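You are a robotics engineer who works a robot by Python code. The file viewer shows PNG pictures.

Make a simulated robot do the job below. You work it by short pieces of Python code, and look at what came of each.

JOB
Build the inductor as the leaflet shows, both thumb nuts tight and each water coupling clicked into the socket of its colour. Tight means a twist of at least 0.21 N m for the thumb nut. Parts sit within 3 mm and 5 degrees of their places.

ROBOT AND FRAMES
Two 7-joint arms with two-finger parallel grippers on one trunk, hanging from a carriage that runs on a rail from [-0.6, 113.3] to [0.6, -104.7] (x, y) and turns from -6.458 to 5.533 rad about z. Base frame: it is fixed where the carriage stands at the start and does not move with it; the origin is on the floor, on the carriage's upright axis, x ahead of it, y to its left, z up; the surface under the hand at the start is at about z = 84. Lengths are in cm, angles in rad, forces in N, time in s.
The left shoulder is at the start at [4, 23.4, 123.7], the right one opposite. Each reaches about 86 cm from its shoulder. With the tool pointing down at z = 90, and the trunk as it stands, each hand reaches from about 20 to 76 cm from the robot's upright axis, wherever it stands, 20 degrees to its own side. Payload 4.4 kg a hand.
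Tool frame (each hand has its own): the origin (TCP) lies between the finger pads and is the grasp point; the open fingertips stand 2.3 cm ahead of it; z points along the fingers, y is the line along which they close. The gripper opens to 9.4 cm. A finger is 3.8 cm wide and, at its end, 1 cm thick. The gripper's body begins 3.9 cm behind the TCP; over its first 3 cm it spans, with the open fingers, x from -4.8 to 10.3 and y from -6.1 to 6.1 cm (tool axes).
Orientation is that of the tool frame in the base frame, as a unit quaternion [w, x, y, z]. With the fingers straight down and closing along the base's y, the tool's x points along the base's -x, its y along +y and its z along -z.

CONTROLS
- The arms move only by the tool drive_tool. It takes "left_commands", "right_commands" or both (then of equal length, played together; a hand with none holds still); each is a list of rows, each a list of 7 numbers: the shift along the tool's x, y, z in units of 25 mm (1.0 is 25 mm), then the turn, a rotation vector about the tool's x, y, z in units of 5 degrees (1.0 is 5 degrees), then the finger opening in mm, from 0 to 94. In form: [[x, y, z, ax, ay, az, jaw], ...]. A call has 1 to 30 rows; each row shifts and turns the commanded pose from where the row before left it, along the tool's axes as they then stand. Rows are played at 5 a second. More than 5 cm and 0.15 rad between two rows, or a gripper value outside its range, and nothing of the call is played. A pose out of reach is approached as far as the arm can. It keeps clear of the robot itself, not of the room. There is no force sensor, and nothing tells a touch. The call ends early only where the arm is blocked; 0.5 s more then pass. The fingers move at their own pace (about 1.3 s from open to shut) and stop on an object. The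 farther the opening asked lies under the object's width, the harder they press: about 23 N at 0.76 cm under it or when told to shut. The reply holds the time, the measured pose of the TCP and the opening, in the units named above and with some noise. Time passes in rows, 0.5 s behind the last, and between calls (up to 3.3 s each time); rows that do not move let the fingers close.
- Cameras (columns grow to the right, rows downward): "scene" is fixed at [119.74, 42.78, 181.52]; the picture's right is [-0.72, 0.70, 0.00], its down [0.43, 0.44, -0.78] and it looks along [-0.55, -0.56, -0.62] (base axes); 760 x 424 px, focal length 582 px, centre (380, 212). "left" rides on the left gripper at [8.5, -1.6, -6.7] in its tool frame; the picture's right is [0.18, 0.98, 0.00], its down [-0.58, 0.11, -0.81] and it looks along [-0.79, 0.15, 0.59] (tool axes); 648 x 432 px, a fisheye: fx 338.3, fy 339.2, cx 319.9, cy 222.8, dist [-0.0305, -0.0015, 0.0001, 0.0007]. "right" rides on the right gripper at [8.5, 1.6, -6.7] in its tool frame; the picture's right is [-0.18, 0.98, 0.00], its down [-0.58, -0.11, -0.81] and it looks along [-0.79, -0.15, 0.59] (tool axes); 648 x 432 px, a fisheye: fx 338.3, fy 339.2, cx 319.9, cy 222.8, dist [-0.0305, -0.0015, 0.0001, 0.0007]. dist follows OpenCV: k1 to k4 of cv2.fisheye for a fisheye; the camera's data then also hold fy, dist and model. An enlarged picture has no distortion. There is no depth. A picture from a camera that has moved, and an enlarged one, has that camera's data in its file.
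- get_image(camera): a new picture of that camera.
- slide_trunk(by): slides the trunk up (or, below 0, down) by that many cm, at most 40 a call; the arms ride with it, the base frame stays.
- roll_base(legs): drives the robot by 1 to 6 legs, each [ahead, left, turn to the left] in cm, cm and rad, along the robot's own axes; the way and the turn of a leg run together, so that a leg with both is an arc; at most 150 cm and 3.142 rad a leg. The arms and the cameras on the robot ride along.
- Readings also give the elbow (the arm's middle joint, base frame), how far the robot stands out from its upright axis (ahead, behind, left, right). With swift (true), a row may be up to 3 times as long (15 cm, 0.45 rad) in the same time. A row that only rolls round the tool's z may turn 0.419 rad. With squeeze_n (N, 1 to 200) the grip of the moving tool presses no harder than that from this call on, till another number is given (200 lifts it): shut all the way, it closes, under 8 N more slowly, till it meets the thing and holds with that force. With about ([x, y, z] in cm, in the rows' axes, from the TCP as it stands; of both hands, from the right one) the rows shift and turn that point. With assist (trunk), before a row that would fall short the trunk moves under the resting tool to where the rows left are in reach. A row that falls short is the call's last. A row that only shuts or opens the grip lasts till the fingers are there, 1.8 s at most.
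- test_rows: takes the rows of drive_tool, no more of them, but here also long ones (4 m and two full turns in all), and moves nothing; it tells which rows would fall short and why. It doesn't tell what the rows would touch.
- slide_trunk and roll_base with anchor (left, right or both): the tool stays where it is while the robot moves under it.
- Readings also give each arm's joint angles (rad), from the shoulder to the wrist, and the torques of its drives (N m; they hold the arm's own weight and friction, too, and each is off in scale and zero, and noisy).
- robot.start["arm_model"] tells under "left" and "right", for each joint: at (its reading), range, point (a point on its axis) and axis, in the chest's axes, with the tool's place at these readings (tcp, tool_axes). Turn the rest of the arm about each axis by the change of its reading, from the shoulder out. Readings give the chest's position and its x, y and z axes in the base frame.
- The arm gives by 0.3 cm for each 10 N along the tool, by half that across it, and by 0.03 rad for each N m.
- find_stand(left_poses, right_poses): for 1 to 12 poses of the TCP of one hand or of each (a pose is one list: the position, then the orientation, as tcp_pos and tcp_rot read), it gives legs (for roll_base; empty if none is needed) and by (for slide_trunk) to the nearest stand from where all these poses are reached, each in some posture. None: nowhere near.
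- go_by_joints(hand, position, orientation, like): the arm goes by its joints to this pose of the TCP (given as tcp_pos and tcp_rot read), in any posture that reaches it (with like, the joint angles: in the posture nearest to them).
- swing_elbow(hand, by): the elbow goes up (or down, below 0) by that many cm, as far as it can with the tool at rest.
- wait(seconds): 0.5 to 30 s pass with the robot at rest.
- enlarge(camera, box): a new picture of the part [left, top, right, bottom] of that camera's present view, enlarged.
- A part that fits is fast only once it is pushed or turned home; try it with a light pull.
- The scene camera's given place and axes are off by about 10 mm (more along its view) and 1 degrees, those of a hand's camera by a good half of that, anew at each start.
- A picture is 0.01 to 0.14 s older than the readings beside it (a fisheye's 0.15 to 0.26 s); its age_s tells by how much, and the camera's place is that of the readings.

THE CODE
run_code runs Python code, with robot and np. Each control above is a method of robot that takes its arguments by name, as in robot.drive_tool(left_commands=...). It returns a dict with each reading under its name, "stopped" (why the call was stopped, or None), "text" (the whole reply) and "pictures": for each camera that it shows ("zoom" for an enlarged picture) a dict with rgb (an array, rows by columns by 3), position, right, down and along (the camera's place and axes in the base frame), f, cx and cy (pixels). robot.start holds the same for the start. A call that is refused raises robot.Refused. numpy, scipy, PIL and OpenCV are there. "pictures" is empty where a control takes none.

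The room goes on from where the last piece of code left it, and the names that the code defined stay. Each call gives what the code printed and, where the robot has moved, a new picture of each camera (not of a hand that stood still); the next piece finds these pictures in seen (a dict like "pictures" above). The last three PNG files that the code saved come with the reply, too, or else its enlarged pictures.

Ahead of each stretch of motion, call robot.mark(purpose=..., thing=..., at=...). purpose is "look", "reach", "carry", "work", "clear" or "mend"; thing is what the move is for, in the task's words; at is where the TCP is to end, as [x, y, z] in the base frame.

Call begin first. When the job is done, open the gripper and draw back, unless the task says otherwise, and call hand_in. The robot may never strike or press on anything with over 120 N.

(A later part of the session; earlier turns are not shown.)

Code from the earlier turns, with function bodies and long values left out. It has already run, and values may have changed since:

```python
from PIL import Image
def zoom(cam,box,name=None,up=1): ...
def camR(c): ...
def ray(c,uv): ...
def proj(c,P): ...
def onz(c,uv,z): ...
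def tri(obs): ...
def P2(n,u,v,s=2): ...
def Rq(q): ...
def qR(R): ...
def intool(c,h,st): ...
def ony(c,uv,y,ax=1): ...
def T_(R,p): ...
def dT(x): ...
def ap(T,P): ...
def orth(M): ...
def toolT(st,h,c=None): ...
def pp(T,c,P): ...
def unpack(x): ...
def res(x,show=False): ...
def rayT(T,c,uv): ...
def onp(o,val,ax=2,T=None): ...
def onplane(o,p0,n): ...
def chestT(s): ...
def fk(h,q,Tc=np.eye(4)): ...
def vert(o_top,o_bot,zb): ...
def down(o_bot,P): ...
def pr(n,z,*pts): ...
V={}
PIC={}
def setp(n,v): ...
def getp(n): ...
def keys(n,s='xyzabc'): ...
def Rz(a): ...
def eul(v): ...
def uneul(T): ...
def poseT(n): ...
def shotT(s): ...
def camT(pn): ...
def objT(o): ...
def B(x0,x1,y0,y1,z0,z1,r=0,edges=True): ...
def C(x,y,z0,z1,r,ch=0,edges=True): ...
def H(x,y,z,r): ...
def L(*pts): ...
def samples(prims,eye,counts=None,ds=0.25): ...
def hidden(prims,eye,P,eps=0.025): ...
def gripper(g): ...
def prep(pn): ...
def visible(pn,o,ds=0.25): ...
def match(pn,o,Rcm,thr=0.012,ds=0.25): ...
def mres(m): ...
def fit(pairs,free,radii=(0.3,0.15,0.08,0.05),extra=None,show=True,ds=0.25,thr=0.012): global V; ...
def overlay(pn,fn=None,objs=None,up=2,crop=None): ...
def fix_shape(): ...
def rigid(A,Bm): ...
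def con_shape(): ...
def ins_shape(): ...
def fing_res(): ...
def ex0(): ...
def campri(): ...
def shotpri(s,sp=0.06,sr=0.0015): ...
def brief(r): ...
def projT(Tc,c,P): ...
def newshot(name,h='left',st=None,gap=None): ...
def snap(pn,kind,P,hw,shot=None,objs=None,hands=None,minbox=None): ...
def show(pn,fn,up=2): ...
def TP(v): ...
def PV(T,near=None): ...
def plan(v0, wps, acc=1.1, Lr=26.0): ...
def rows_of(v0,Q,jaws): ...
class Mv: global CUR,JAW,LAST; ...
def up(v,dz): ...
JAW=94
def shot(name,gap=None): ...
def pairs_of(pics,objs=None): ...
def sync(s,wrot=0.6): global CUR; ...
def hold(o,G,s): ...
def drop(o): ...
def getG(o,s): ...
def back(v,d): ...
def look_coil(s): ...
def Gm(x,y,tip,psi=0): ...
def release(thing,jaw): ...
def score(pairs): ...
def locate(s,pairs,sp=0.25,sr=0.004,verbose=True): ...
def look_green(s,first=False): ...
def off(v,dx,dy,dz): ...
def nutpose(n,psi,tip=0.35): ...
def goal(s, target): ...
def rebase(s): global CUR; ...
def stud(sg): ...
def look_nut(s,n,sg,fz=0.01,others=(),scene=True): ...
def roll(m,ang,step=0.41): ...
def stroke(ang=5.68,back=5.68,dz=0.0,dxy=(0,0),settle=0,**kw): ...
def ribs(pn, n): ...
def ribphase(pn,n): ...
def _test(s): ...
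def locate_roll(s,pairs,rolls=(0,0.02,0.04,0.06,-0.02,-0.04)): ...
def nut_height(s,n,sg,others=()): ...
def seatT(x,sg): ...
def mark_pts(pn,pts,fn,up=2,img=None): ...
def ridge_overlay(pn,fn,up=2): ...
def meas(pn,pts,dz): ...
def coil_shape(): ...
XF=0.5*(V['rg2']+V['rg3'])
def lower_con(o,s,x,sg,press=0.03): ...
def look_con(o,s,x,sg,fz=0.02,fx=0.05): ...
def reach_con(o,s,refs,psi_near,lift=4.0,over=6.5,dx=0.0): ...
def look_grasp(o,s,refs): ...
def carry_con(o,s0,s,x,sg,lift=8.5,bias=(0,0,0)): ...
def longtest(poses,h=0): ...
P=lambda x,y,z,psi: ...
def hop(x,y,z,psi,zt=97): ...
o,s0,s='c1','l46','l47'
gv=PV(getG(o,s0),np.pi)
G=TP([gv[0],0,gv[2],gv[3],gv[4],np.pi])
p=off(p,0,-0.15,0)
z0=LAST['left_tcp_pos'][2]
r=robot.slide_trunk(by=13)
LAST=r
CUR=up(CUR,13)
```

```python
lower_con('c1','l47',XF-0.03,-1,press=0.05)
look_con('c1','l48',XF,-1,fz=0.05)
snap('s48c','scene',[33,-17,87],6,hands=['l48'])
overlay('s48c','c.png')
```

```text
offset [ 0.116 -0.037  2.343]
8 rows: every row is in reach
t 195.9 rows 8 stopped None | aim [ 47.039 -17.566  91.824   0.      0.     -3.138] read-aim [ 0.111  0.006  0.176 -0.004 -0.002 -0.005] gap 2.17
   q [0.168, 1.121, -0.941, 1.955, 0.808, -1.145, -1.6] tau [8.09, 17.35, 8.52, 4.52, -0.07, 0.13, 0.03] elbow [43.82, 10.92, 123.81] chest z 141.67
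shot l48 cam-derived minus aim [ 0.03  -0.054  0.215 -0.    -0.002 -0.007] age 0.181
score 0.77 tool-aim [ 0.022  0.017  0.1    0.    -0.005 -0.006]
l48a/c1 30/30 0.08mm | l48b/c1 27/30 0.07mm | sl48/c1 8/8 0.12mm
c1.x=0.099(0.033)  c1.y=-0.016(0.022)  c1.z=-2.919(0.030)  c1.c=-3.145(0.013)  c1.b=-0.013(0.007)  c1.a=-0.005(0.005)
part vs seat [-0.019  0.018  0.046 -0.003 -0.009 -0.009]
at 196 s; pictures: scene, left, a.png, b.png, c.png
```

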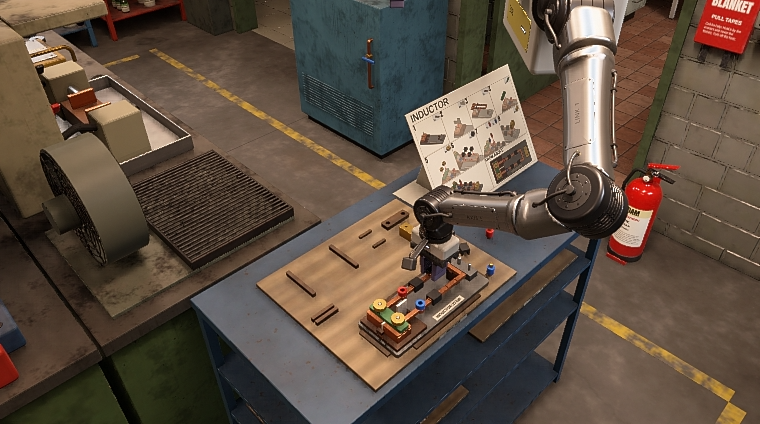

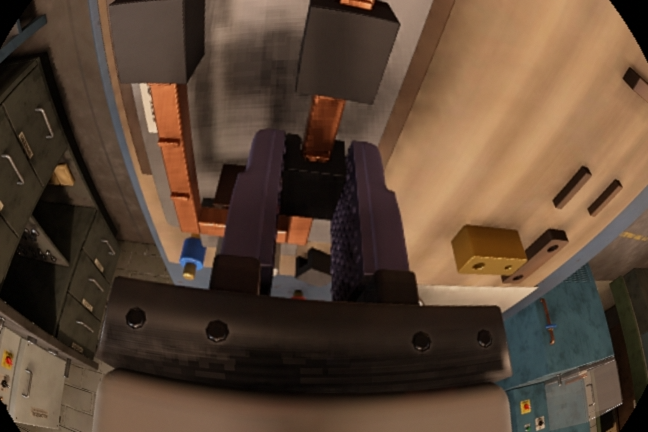

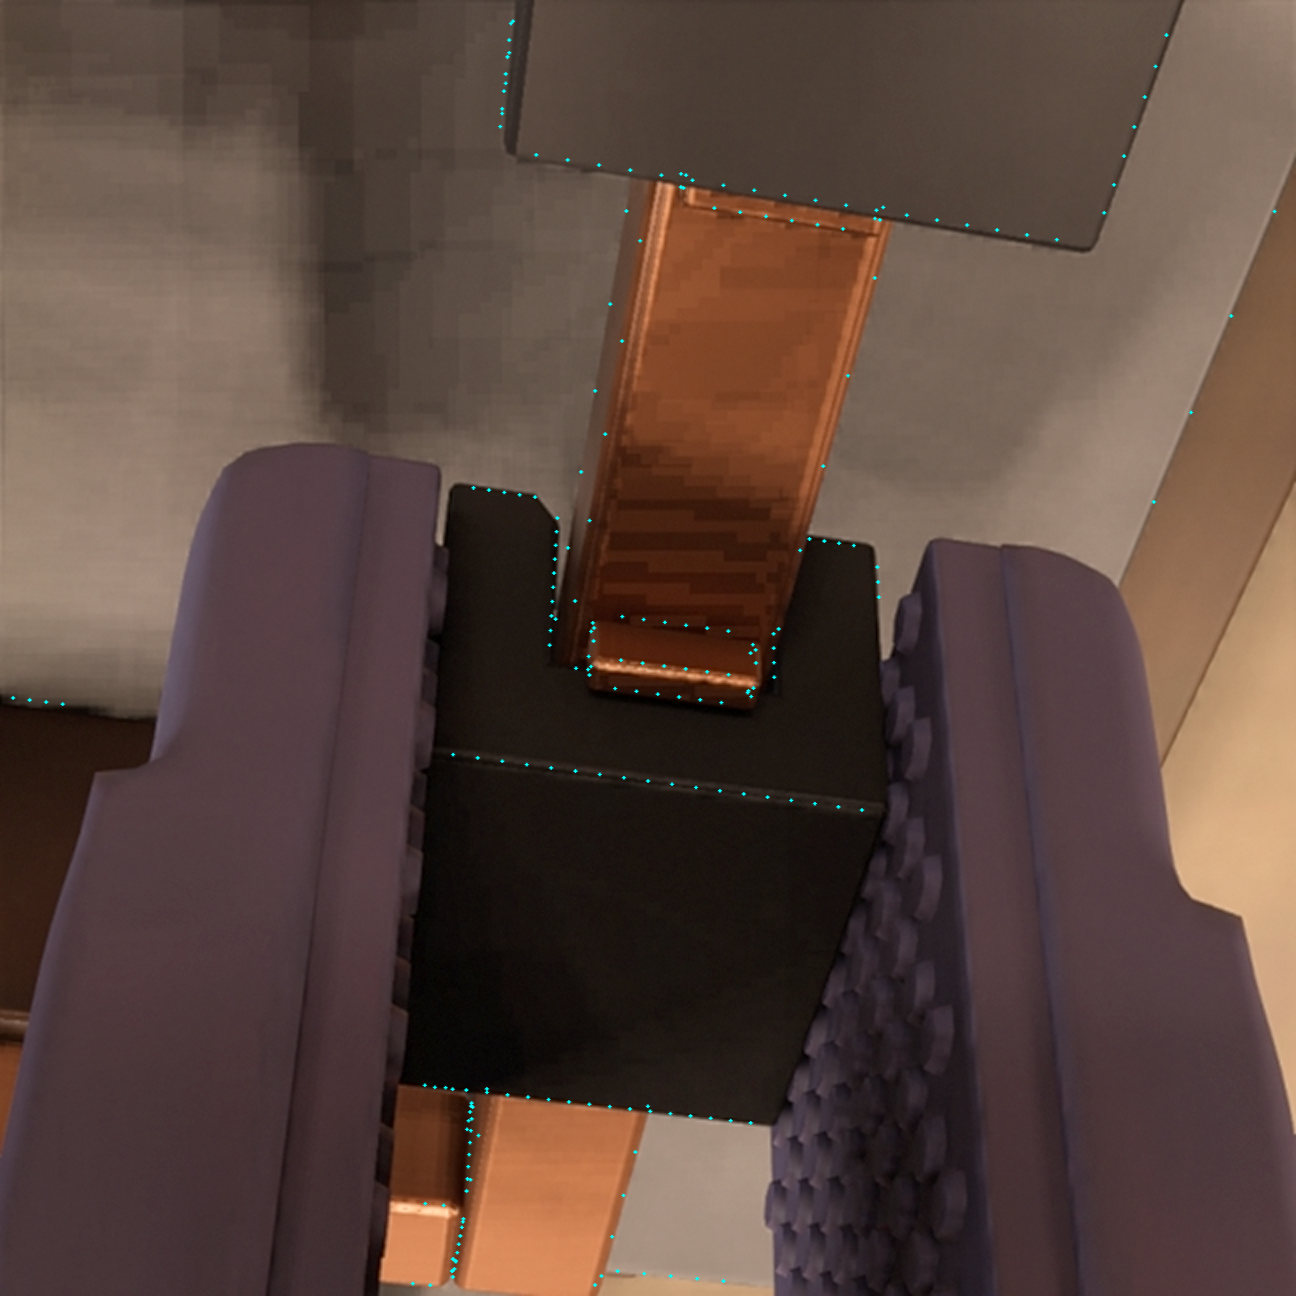

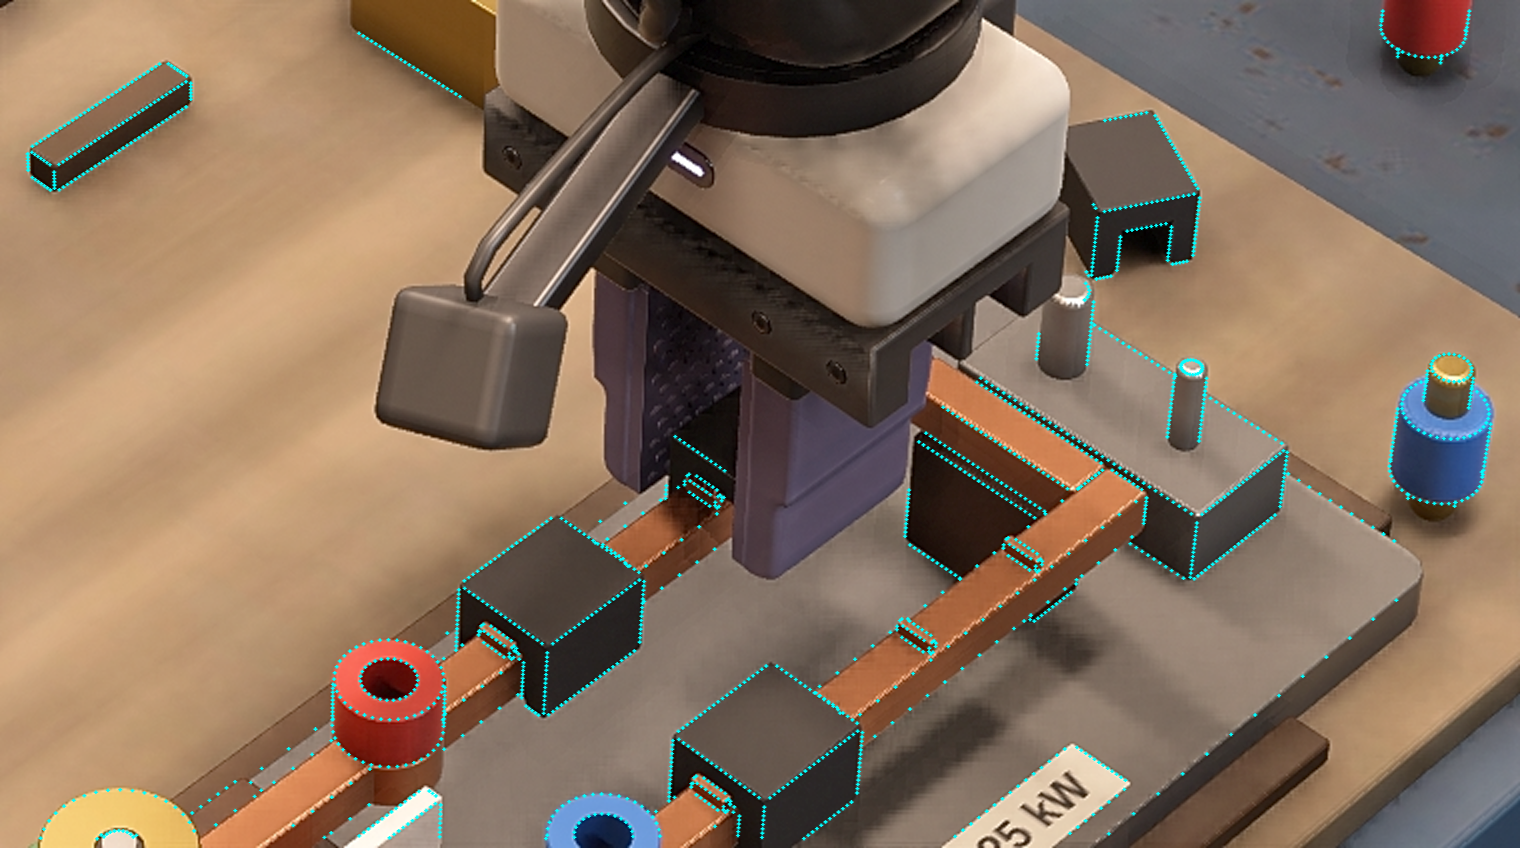

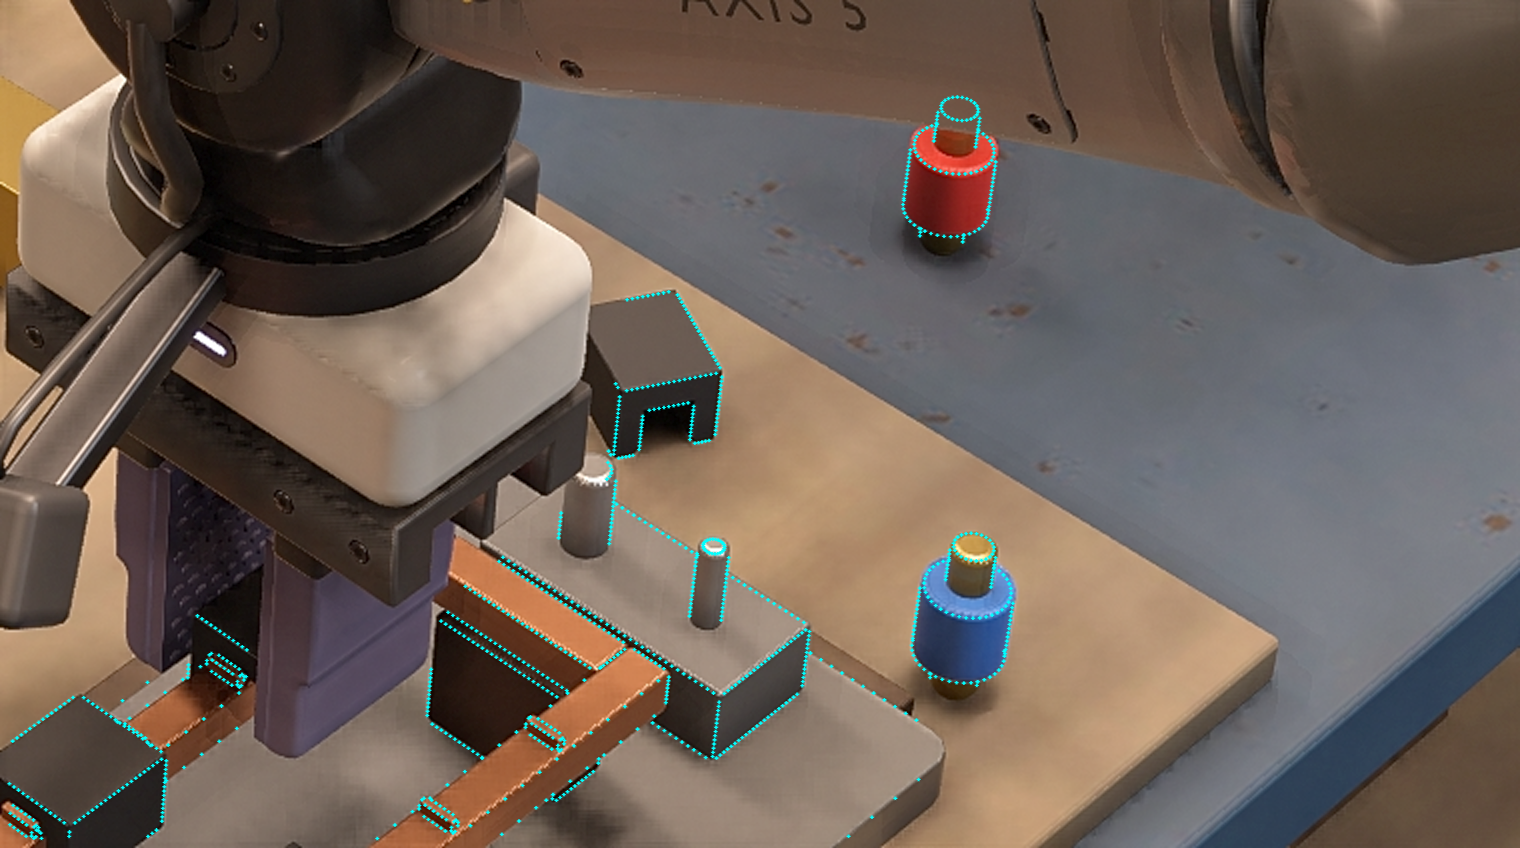

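```python
def sp(pn,u,v,z): return onp((pn,u,v),z,T=camT(pn))
# +x end rail in s35: foot corner and top corners
for n,(u,v) in dict(foot=(300,668),).items(): print(n,sp('s35',u,v,85.155))
for z in (85.6,85.75,85.9): print(z,sp('s35',300,652,z),sp('s35',330,631,z),'| -x rail',sp('s48c',912,700,z),sp('s48c',820,637,z),'| side',sp('s35',795,783,z),sp('s35',822,798,z))
print('foot',sp('s48c',910,716,85.155),sp('s35',822,812,85.155))
Image.fromarray(PIC['sl44']['cam']['rgb']).resize((1520,848),Image.LANCZOS).crop((1000,0,1520,400)).resize((1040,800),Image.LANCZOS).save('a.png')
```

```text
foot [ 68.138 -18.975  85.155]
85.6 [ 68.062 -19.039  85.6  ] [ 67.151 -19.015  85.6  ] | -x rail [ 35.895 -10.787  85.6  ] [ 35.802 -13.124  85.6  ] | side [62.612 -8.527 85.6  ] [62.481 -7.818 85.6  ]
85.75 [ 68.143 -18.942  85.75 ] [ 67.233 -18.919  85.75 ] | -x rail [ 36.026 -10.704  85.75 ] [ 35.933 -13.036  85.75 ] | side [62.701 -8.447 85.75 ] [62.571 -7.739 85.75 ]
85.9 [ 68.224 -18.846  85.9  ] [ 67.315 -18.823  85.9  ] | -x rail [ 36.157 -10.621  85.9  ] [ 36.064 -12.949  85.9  ] | side [62.79  -8.367 85.9  ] [62.66  -7.661 85.9  ]
foot [ 35.881 -10.789  85.155] [62.499 -7.783 85.155]
at 196 s; pictures: a.png
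```

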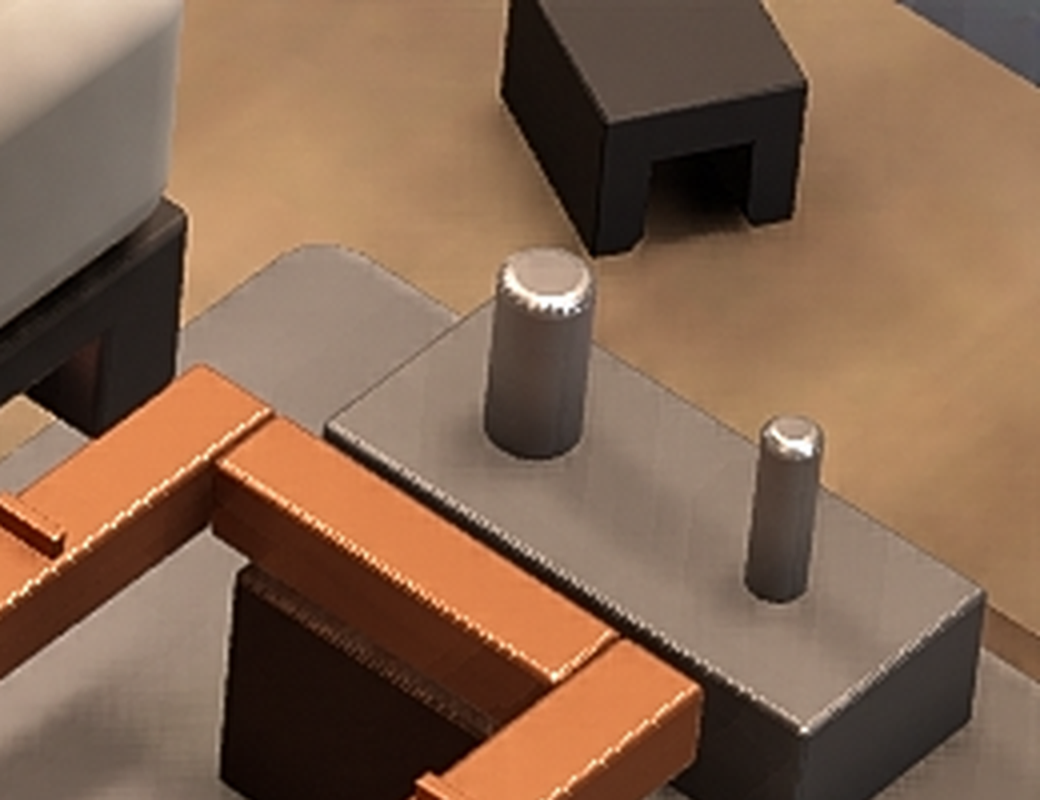

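```python
drop('c1')
release('concentrator',30)
reach_con('c4','l49',['fix','blue','red','brass','coil'],-2.07,lift=4.0,over=7.2,dx=-0.2)
```

```text
t 196.7 rows 1 stopped None | aim [ 47.039 -17.566  91.824   0.      0.     -3.138] read-aim [ 0.071 -0.124  0.006 -0.004 -0.002 -0.005] gap 2.98
   q [0.166, 1.119, -0.942, 1.948, 0.808, -1.141, -1.604] tau [7.75, 18.05, 9.75, 5.6, -0.15, -0.13, 0.04] elbow [44.03, 10.91, 123.41] chest z 141.66
[ 32.703 -20.316  88.115   0.      0.     -2.071]
19 rows: every row is in reach
t 200.6 rows 19 stopped None | aim [ 32.703 -20.316  88.115   0.      0.     -2.071] read-aim [-0.123  0.016 -0.095 -0.004  0.    -0.007] gap 3.36
   q [-0.122, 0.845, -0.857, 2.075, 0.421, -1.328, -0.379] tau [4.17, 12.01, 5.27, 7.84, 0.0, -0.17, -0.07] elbow [35.64, 10.82, 114.98] chest z 141.55
shot l49 cam-derived minus aim [-0.021  0.049  0.023 -0.004  0.003 -0.007] age 0.196
l49b/fix 77/79 0.15mm | l49b/red 76/81 0.13mm | l49b/brass 8/8 0.08mm | l49b/c4 87/87 0.16mm | l49a/c4 87/87 0.05mm
Tl49.x=0.001(0.015)  Tl49.y=-0.157(0.007)  Tl49.z=0.217(0.016)  Tl49.a=0.001(0.002)  Tl49.b=-0.003(0.002)  Tl49.c=0.000(0.002)
score 0.80 tool-aim [-0.137  0.078 -0.216 -0.004  0.    -0.007]
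tool in part [-0.197  0.158  2.734 -0.004  0.     3.135]
at 201 s; pictures: scene, left, a.png, b.png
```

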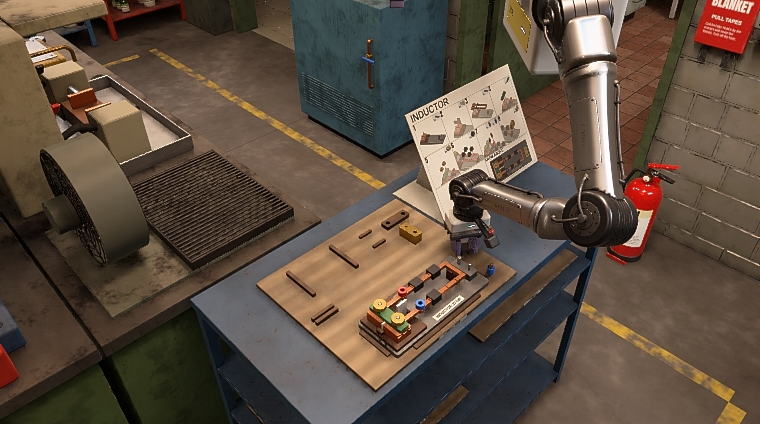

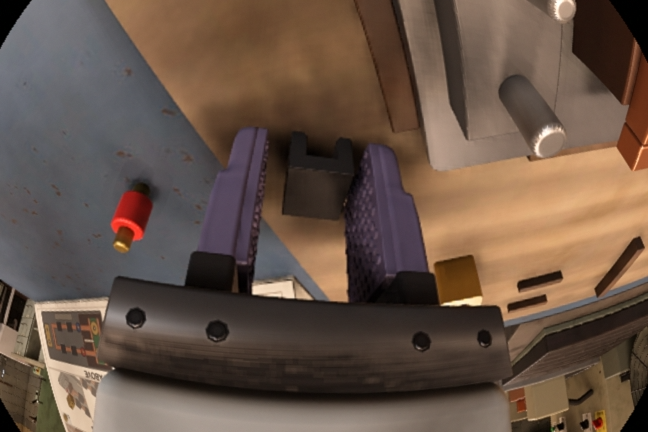

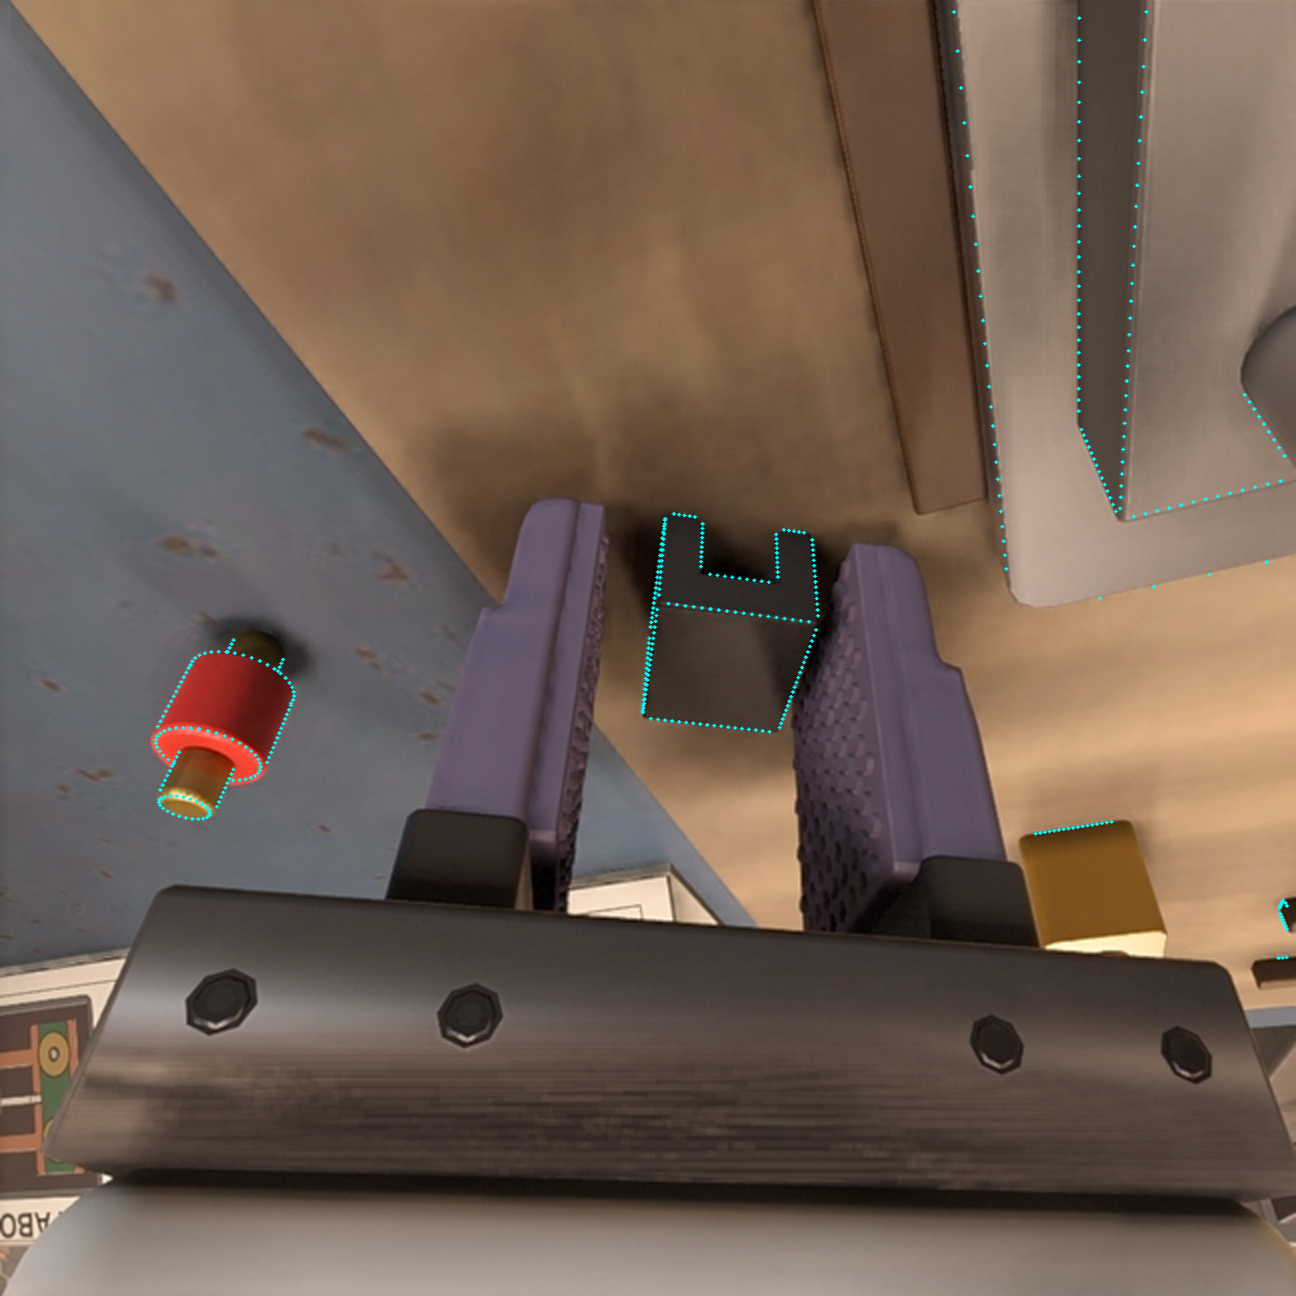

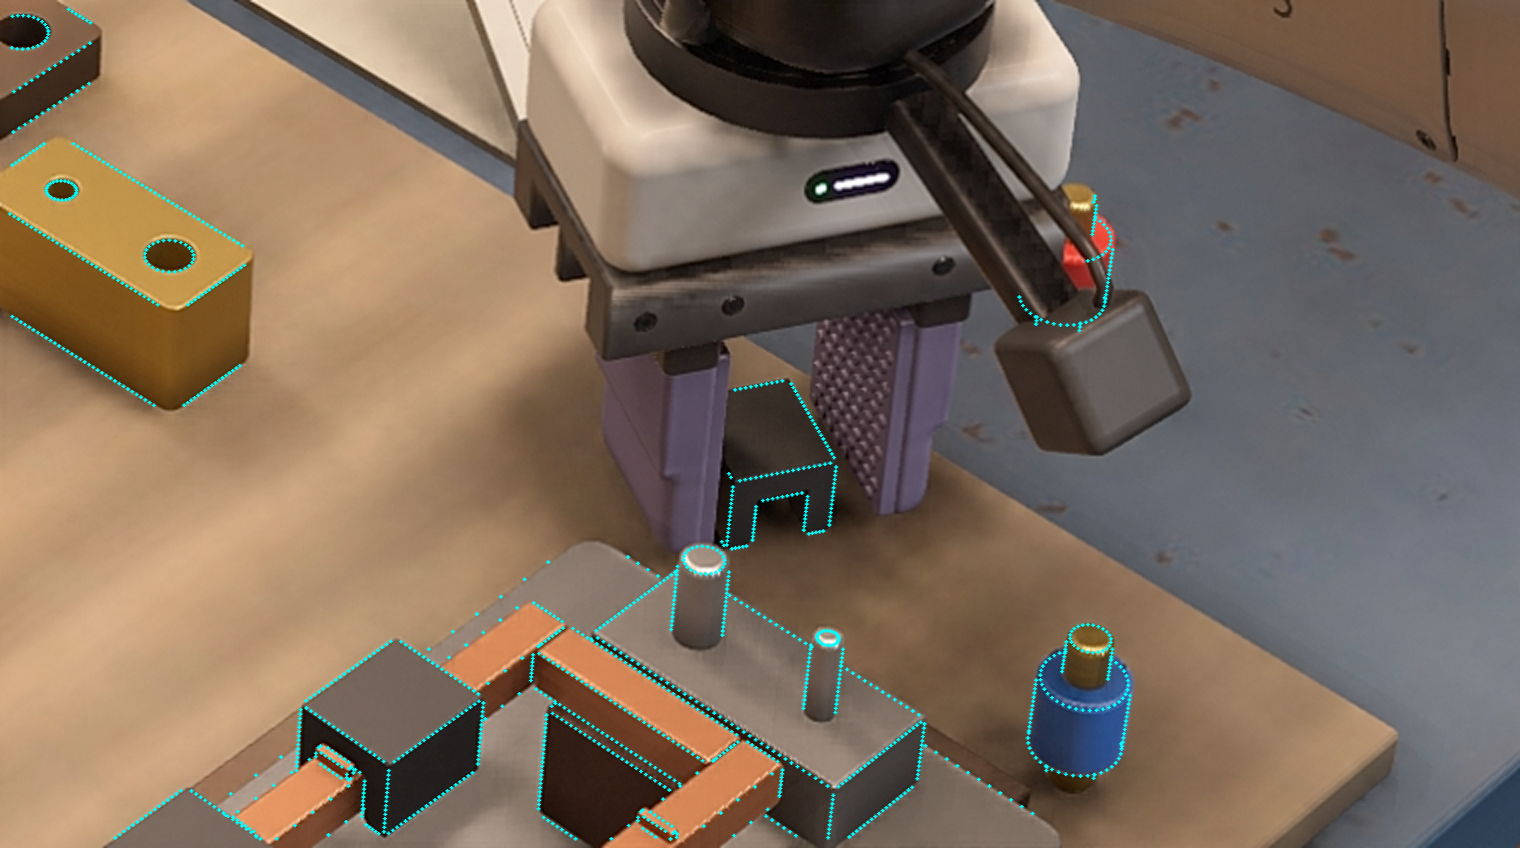

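```python
carry_con('c4','l49','l50',XF,1,lift=8.3,bias=(-0.1,0,-0.15))
```

```text
[ 46.654 -12.338  91.53    0.      0.     -3.138]
t 201.7 rows 1 stopped None | aim [ 32.566 -20.238  87.898   0.      0.     -2.071] read-aim [ 0.014 -0.072  0.122 -0.004  0.    -0.007] gap 2.16
   q [-0.122, 0.845, -0.857, 2.075, 0.421, -1.328, -0.379] tau [3.94, 12.2, 5.53, 8.41, -0.01, -0.18, -0.05] elbow [35.64, 10.82, 114.98] chest z 141.55
18 rows: every row is in reach
t 205.4 rows 18 stopped None | aim [ 46.654 -12.338  93.73    0.      0.     -3.138] read-aim [ 0.316 -0.032  0.25  -0.002 -0.002 -0.003] gap 2.16
   q [0.063, 1.281, -0.909, 2.039, 0.838, -1.037, -1.587] tau [6.51, 21.17, 9.37, 5.36, -0.05, -0.17, 0.02] elbow [44.03, 14.57, 128.63] chest z 141.56
shot l50 cam-derived minus aim [ 0.238 -0.175  0.42  -0.003 -0.002 -0.001] age 0.178
shot l50 cam-derived minus aim [ 0.238 -0.175  0.42  -0.003 -0.002 -0.001] age 0.178
score 0.76 tool-aim [ 0.205 -0.13   0.196  0.    -0.005 -0.002]
l50a/c4 30/30 0.10mm | l50b/c4 36/36 0.10mm | sl50/c4 24/24 0.19mm
c4.x=-0.157(0.028)  c4.y=-0.002(0.021)  c4.z=-2.739(0.024)  c4.c=3.146(0.013)  c4.b=-0.001(0.007)  c4.a=-0.004(0.005)
part vs seat [ 0.05  -0.13   2.239 -0.002  0.003  0.002]
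at 205 s; pictures: scene, left, a.png, b.png
```

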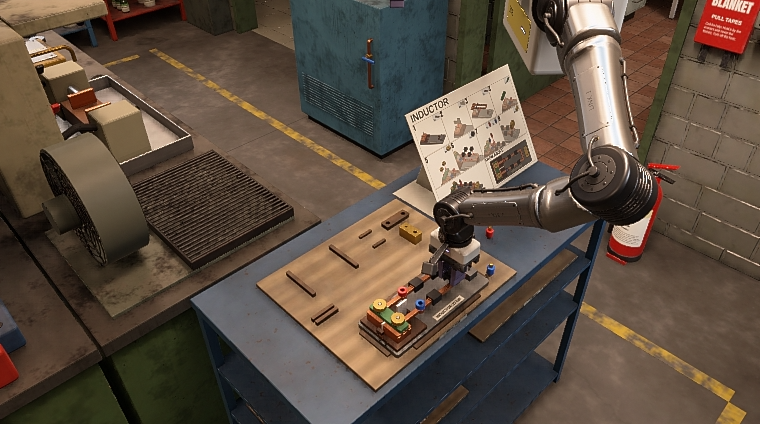

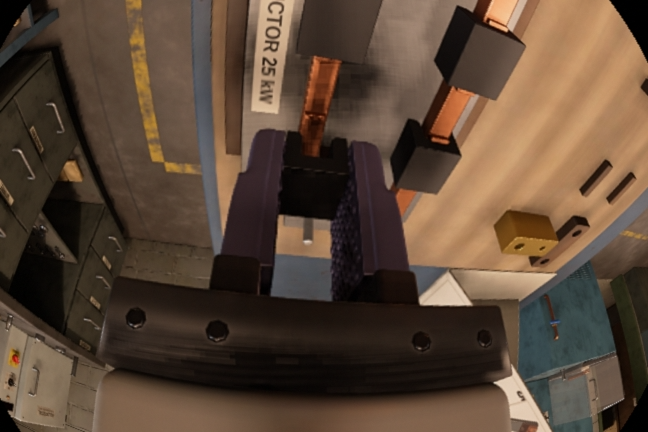

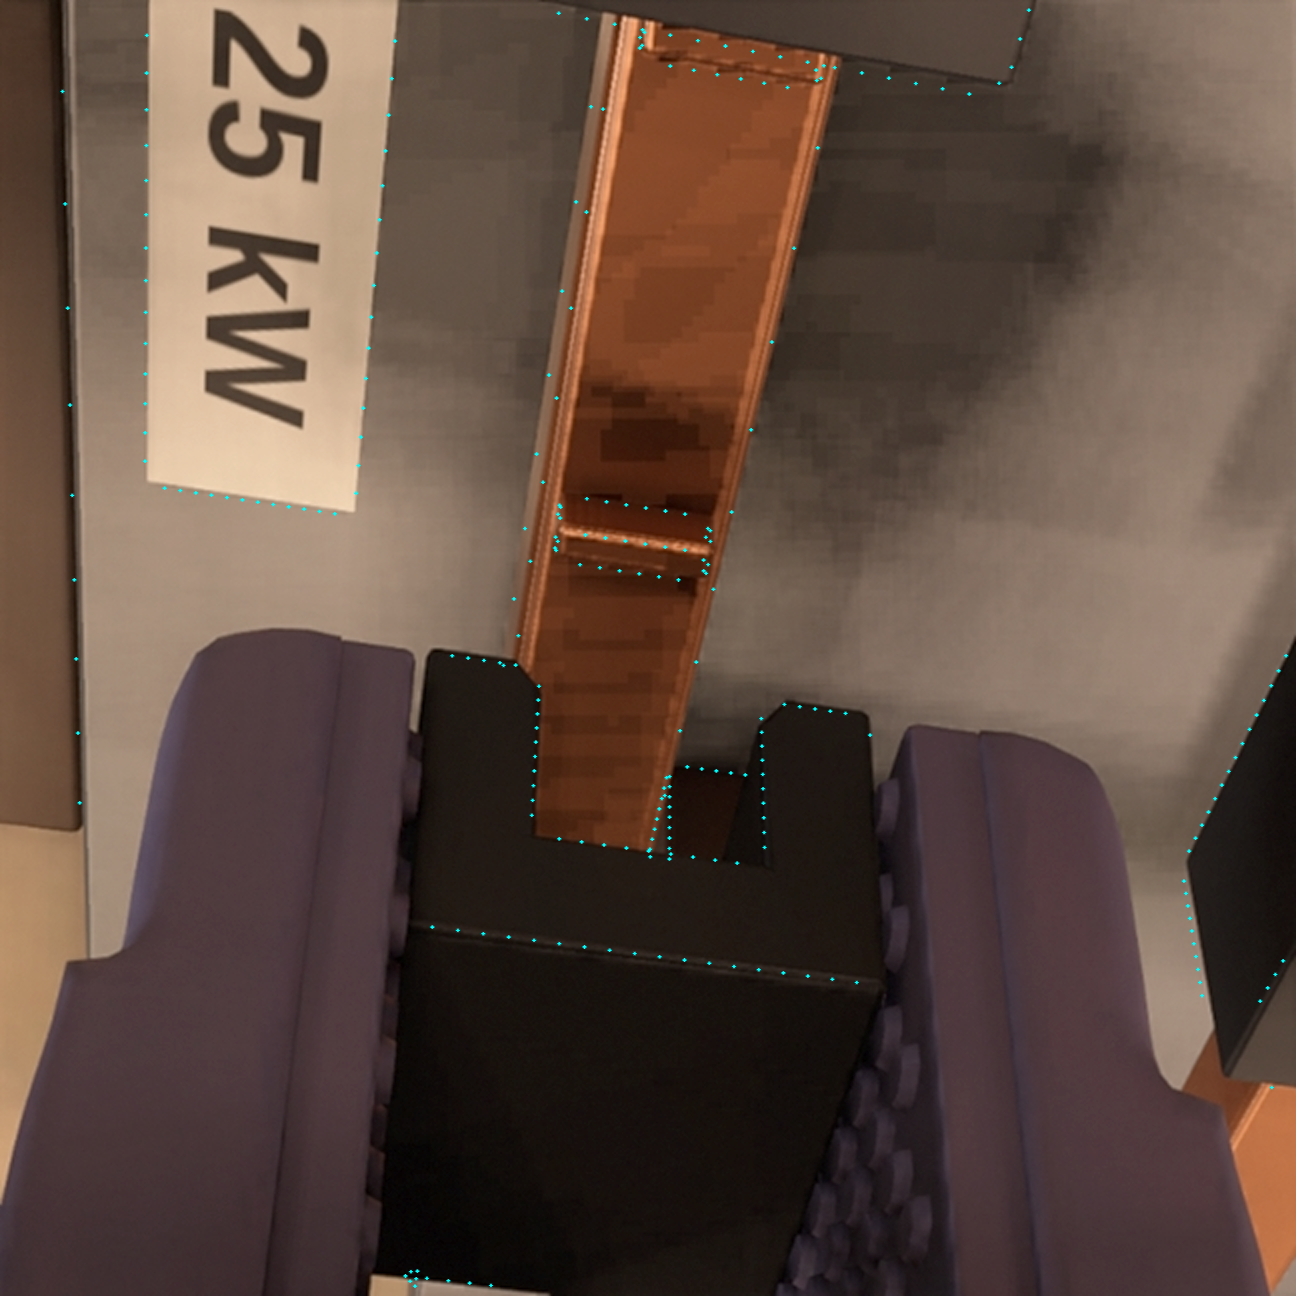

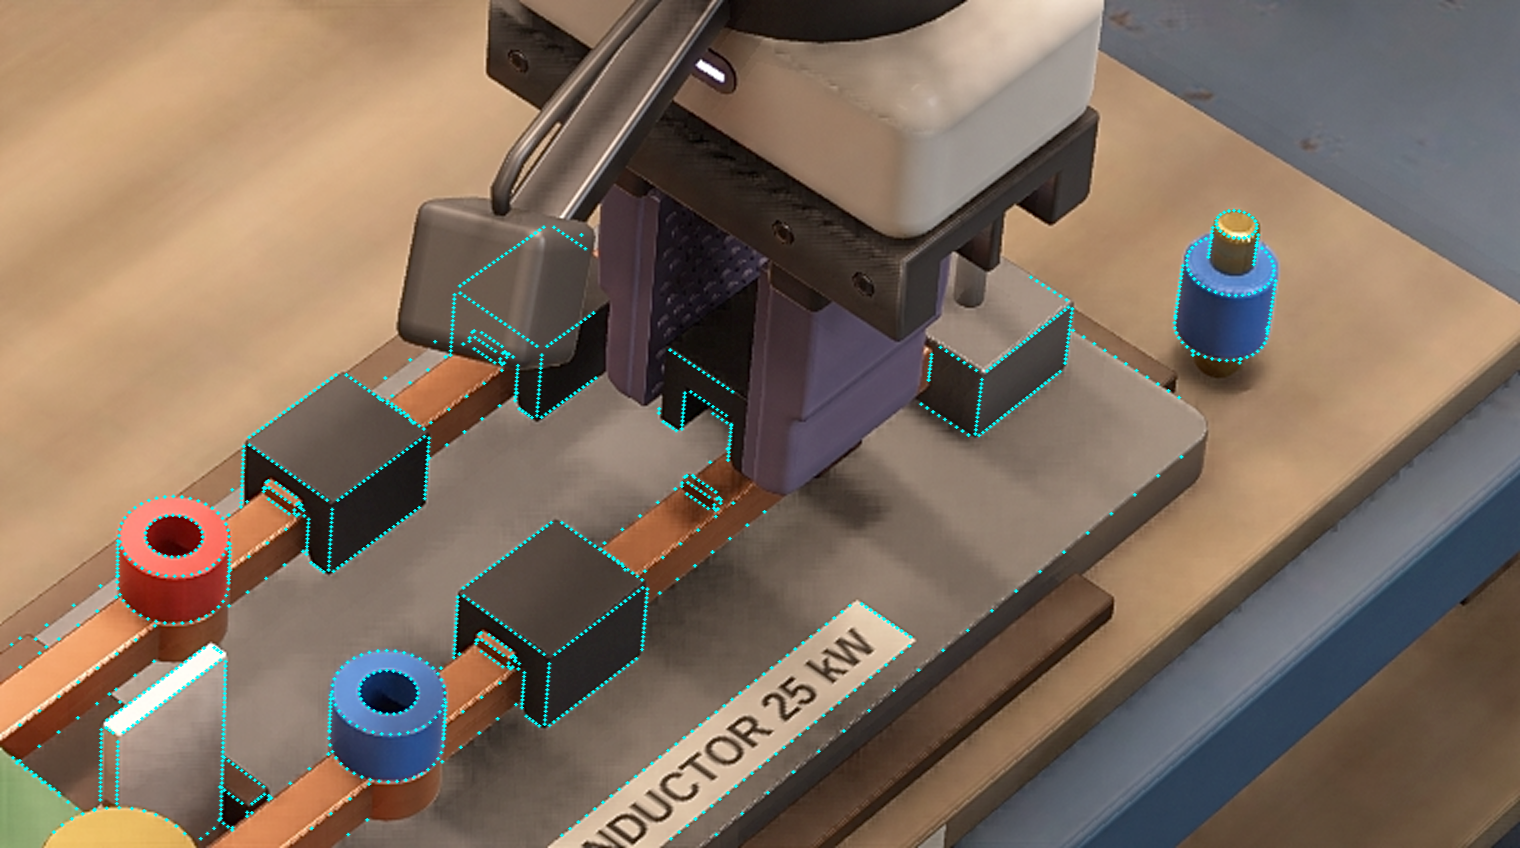

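```python
lower_con('c4','l50',XF,1,press=0.04)
look_con('c4','l51',XF,1,fz=0.05)
```

```text
offset [ 0.053 -0.124  2.239]
8 rows: every row is in reach
t 207.1 rows 8 stopped None | aim [ 46.807 -12.345  91.646   0.      0.     -3.138] read-aim [-0.047  0.045  0.144  0.    -0.002 -0.003] gap 2.16
   q [0.054, 1.241, -0.923, 1.981, 0.81, -1.011, -1.6] tau [5.78, 21.46, 8.11, 3.89, -0.02, -0.52, -0.02] elbow [43.62, 14.23, 127.13] chest z 141.55
shot l51 cam-derived minus aim [ 0.055 -0.047  0.274  0.    -0.001 -0.003] age 0.183
score 0.77 tool-aim [-0.122  0.014  0.021 -0.    -0.004 -0.002]
l51a/c4 28/28 0.07mm | l51b/c4 28/28 0.08mm | sl51/c4 17/17 0.07mm
c4.x=-0.156(0.029)  c4.y=-0.003(0.023)  c4.z=-2.732(0.027)  c4.c=3.140(0.013)  c4.b=-0.005(0.006)  c4.a=-0.004(0.005)
part vs seat [-0.119  0.017 -0.011 -0.002 -0.002 -0.004]
at 207 s; pictures: scene, left, a.png, b.png
```

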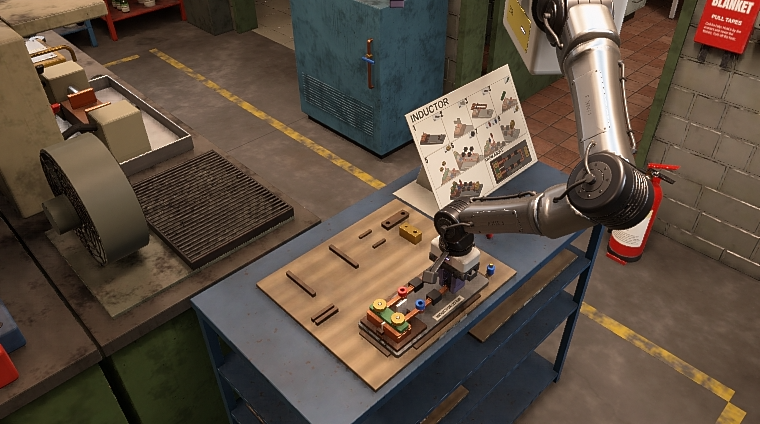

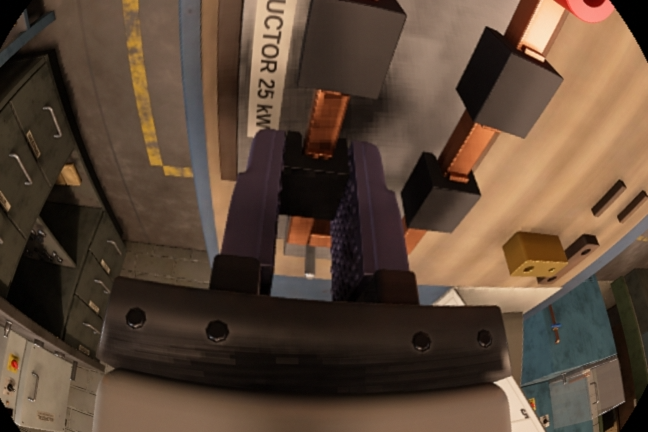

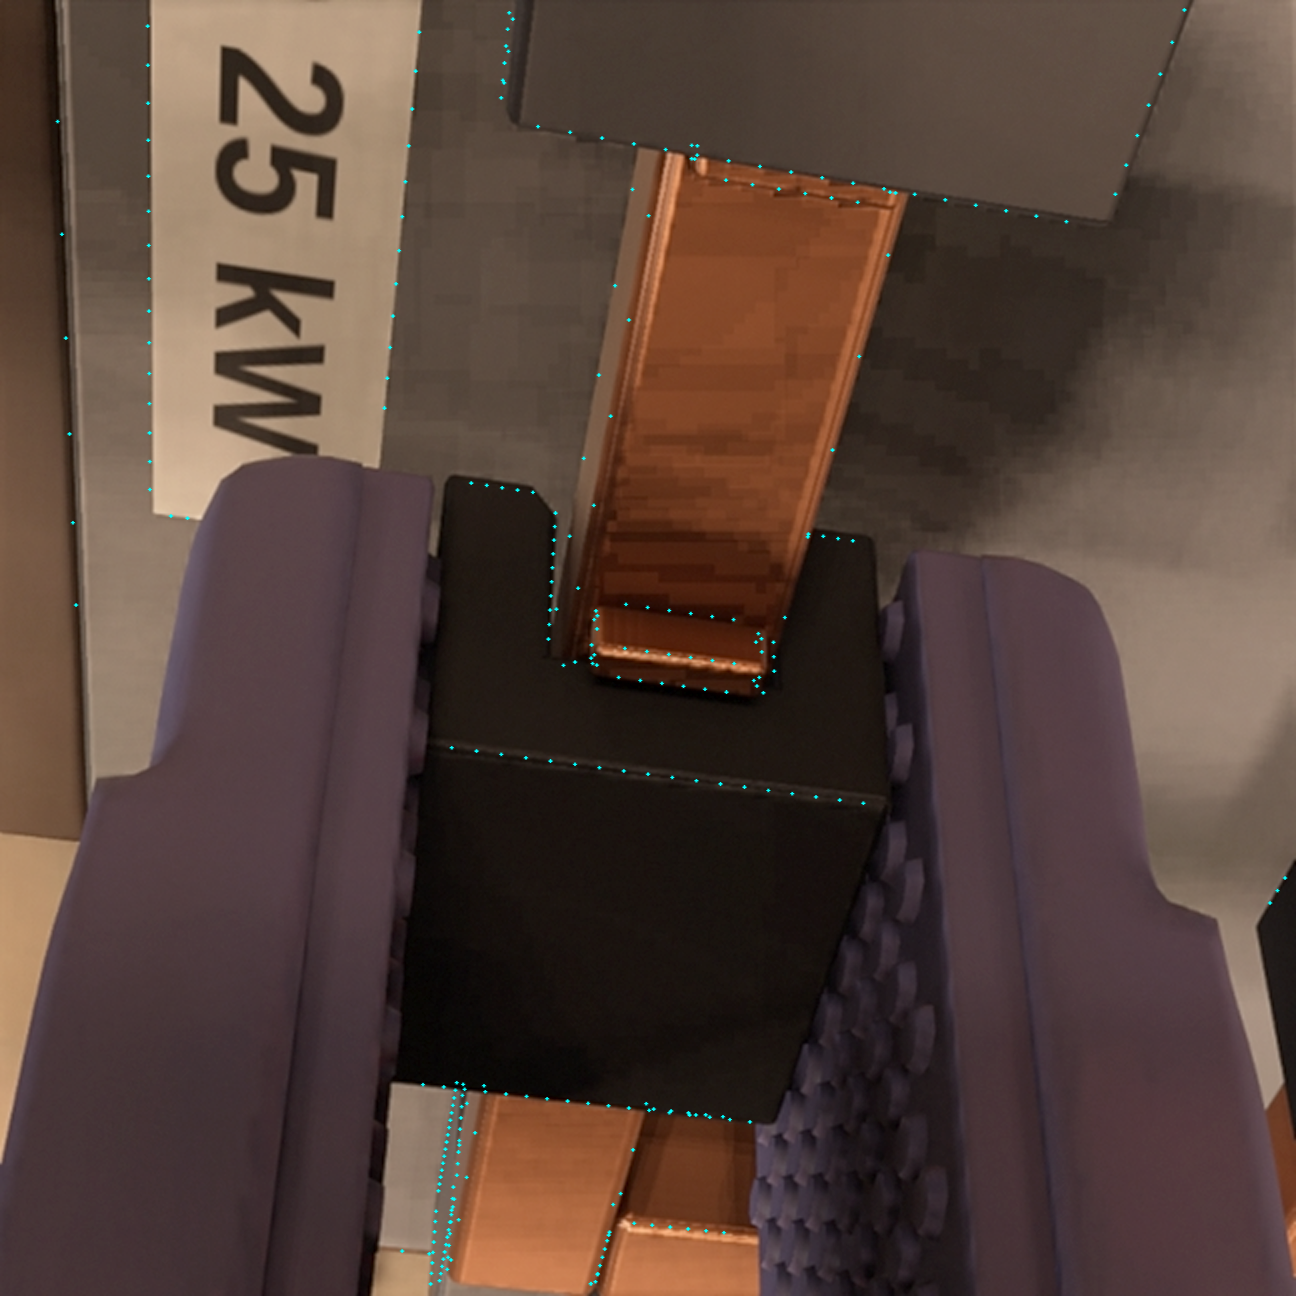

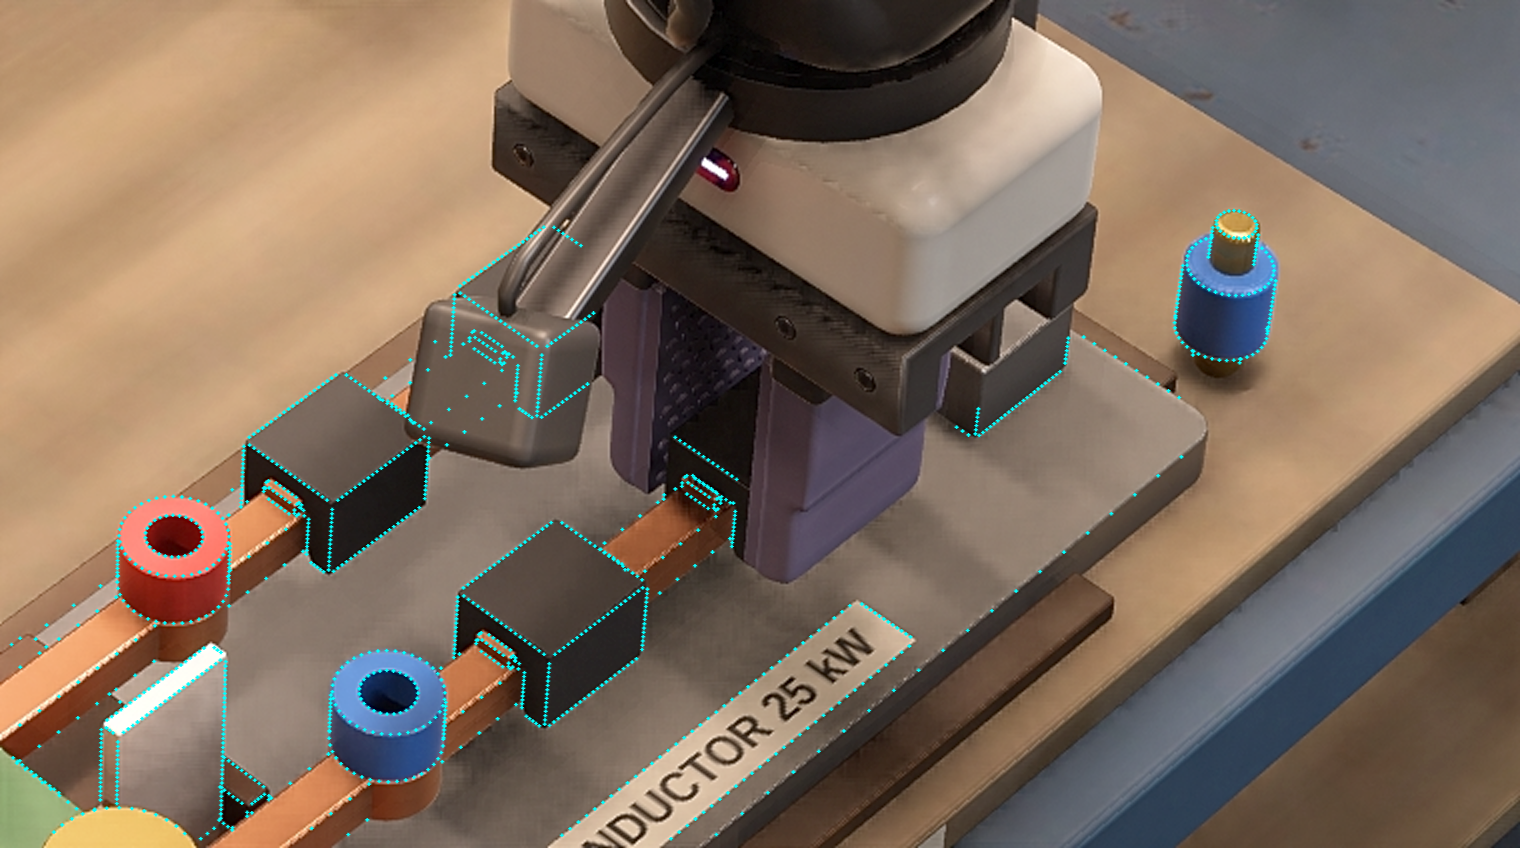

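```python
drop('c4')
release('concentrator',30)
def reach_cpl(o,s,refs,psi,lift=4.0,over=7.0,bias=(0,0,0)):
    setp(o,np.r_[getp(o)[:3],0,0,psi+np.pi])
    g=off(PV(objT(o)@Gm(-0.3,0,V['kz0']+0.42,np.pi),psi),*bias);print(g)
    robot.mark(purpose='reach',thing=o+' water coupling',at=[float(x) for x in g[:3]])
    Mv(CUR,JAW).go([(up(CUR,lift),2.5,2.0),(up(g,over),4.3,3.0),(g,1.5)],jaw=36,jseg=1).grip(36,2).test().run()
    look_grasp(o,s,refs)
reach_cpl('blue','l52',['fix','red','coil'],-np.pi,bias=(0.05,0,0.1))
```

```text
t 207.9 rows 1 stopped None | aim [ 46.807 -12.345  91.646   0.      0.     -3.138] read-aim [-0.047  0.065  0.134  0.    -0.002 -0.003] gap 2.98
   q [0.054, 1.239, -0.923, 1.981, 0.81, -1.011, -1.6] tau [5.68, 20.42, 8.82, 4.83, -0.03, -0.09, 0.05] elbow [43.99, 14.19, 127.02] chest z 141.55
[ 34.381 -10.735  88.934   0.      0.     -3.142]
14 rows: every row is in reach
t 210.8 rows 14 stopped None | aim [ 34.381 -10.735  88.934   0.      0.     -3.142] read-aim [-0.081  0.165  0.286  0.002 -0.002 -0.008] gap 3.56
   q [-0.129, 1.168, -1.031, 2.135, 0.431, -1.035, -1.297] tau [2.91, 18.41, 5.78, 7.36, -0.03, -0.13, 0.02] elbow [40.4, 15.23, 124.67] chest z 141.56
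shot l52 cam-derived minus aim [-0.072  0.185  0.261  0.    -0.003 -0.007] age 0.195
l52b/fix 133/137 0.10mm | l52b/coil 8/8 0.11mm | l52b/blue 74/77 0.20mm | l52a/blue 72/77 0.08mm
Tl52.x=-0.169(0.010)  Tl52.y=-0.157(0.009)  Tl52.z=0.012(0.014)  Tl52.a=-0.001(0.003)  Tl52.b=-0.003(0.003)  Tl52.c=-0.001(0.002)
score 0.73 tool-aim [-0.168  0.158 -0.012  0.001 -0.006 -0.007]
tool in part [-0.418  0.158  3.769  0.001 -0.006  3.135]
at 211 s; pictures: scene, left, a.png, b.png
```

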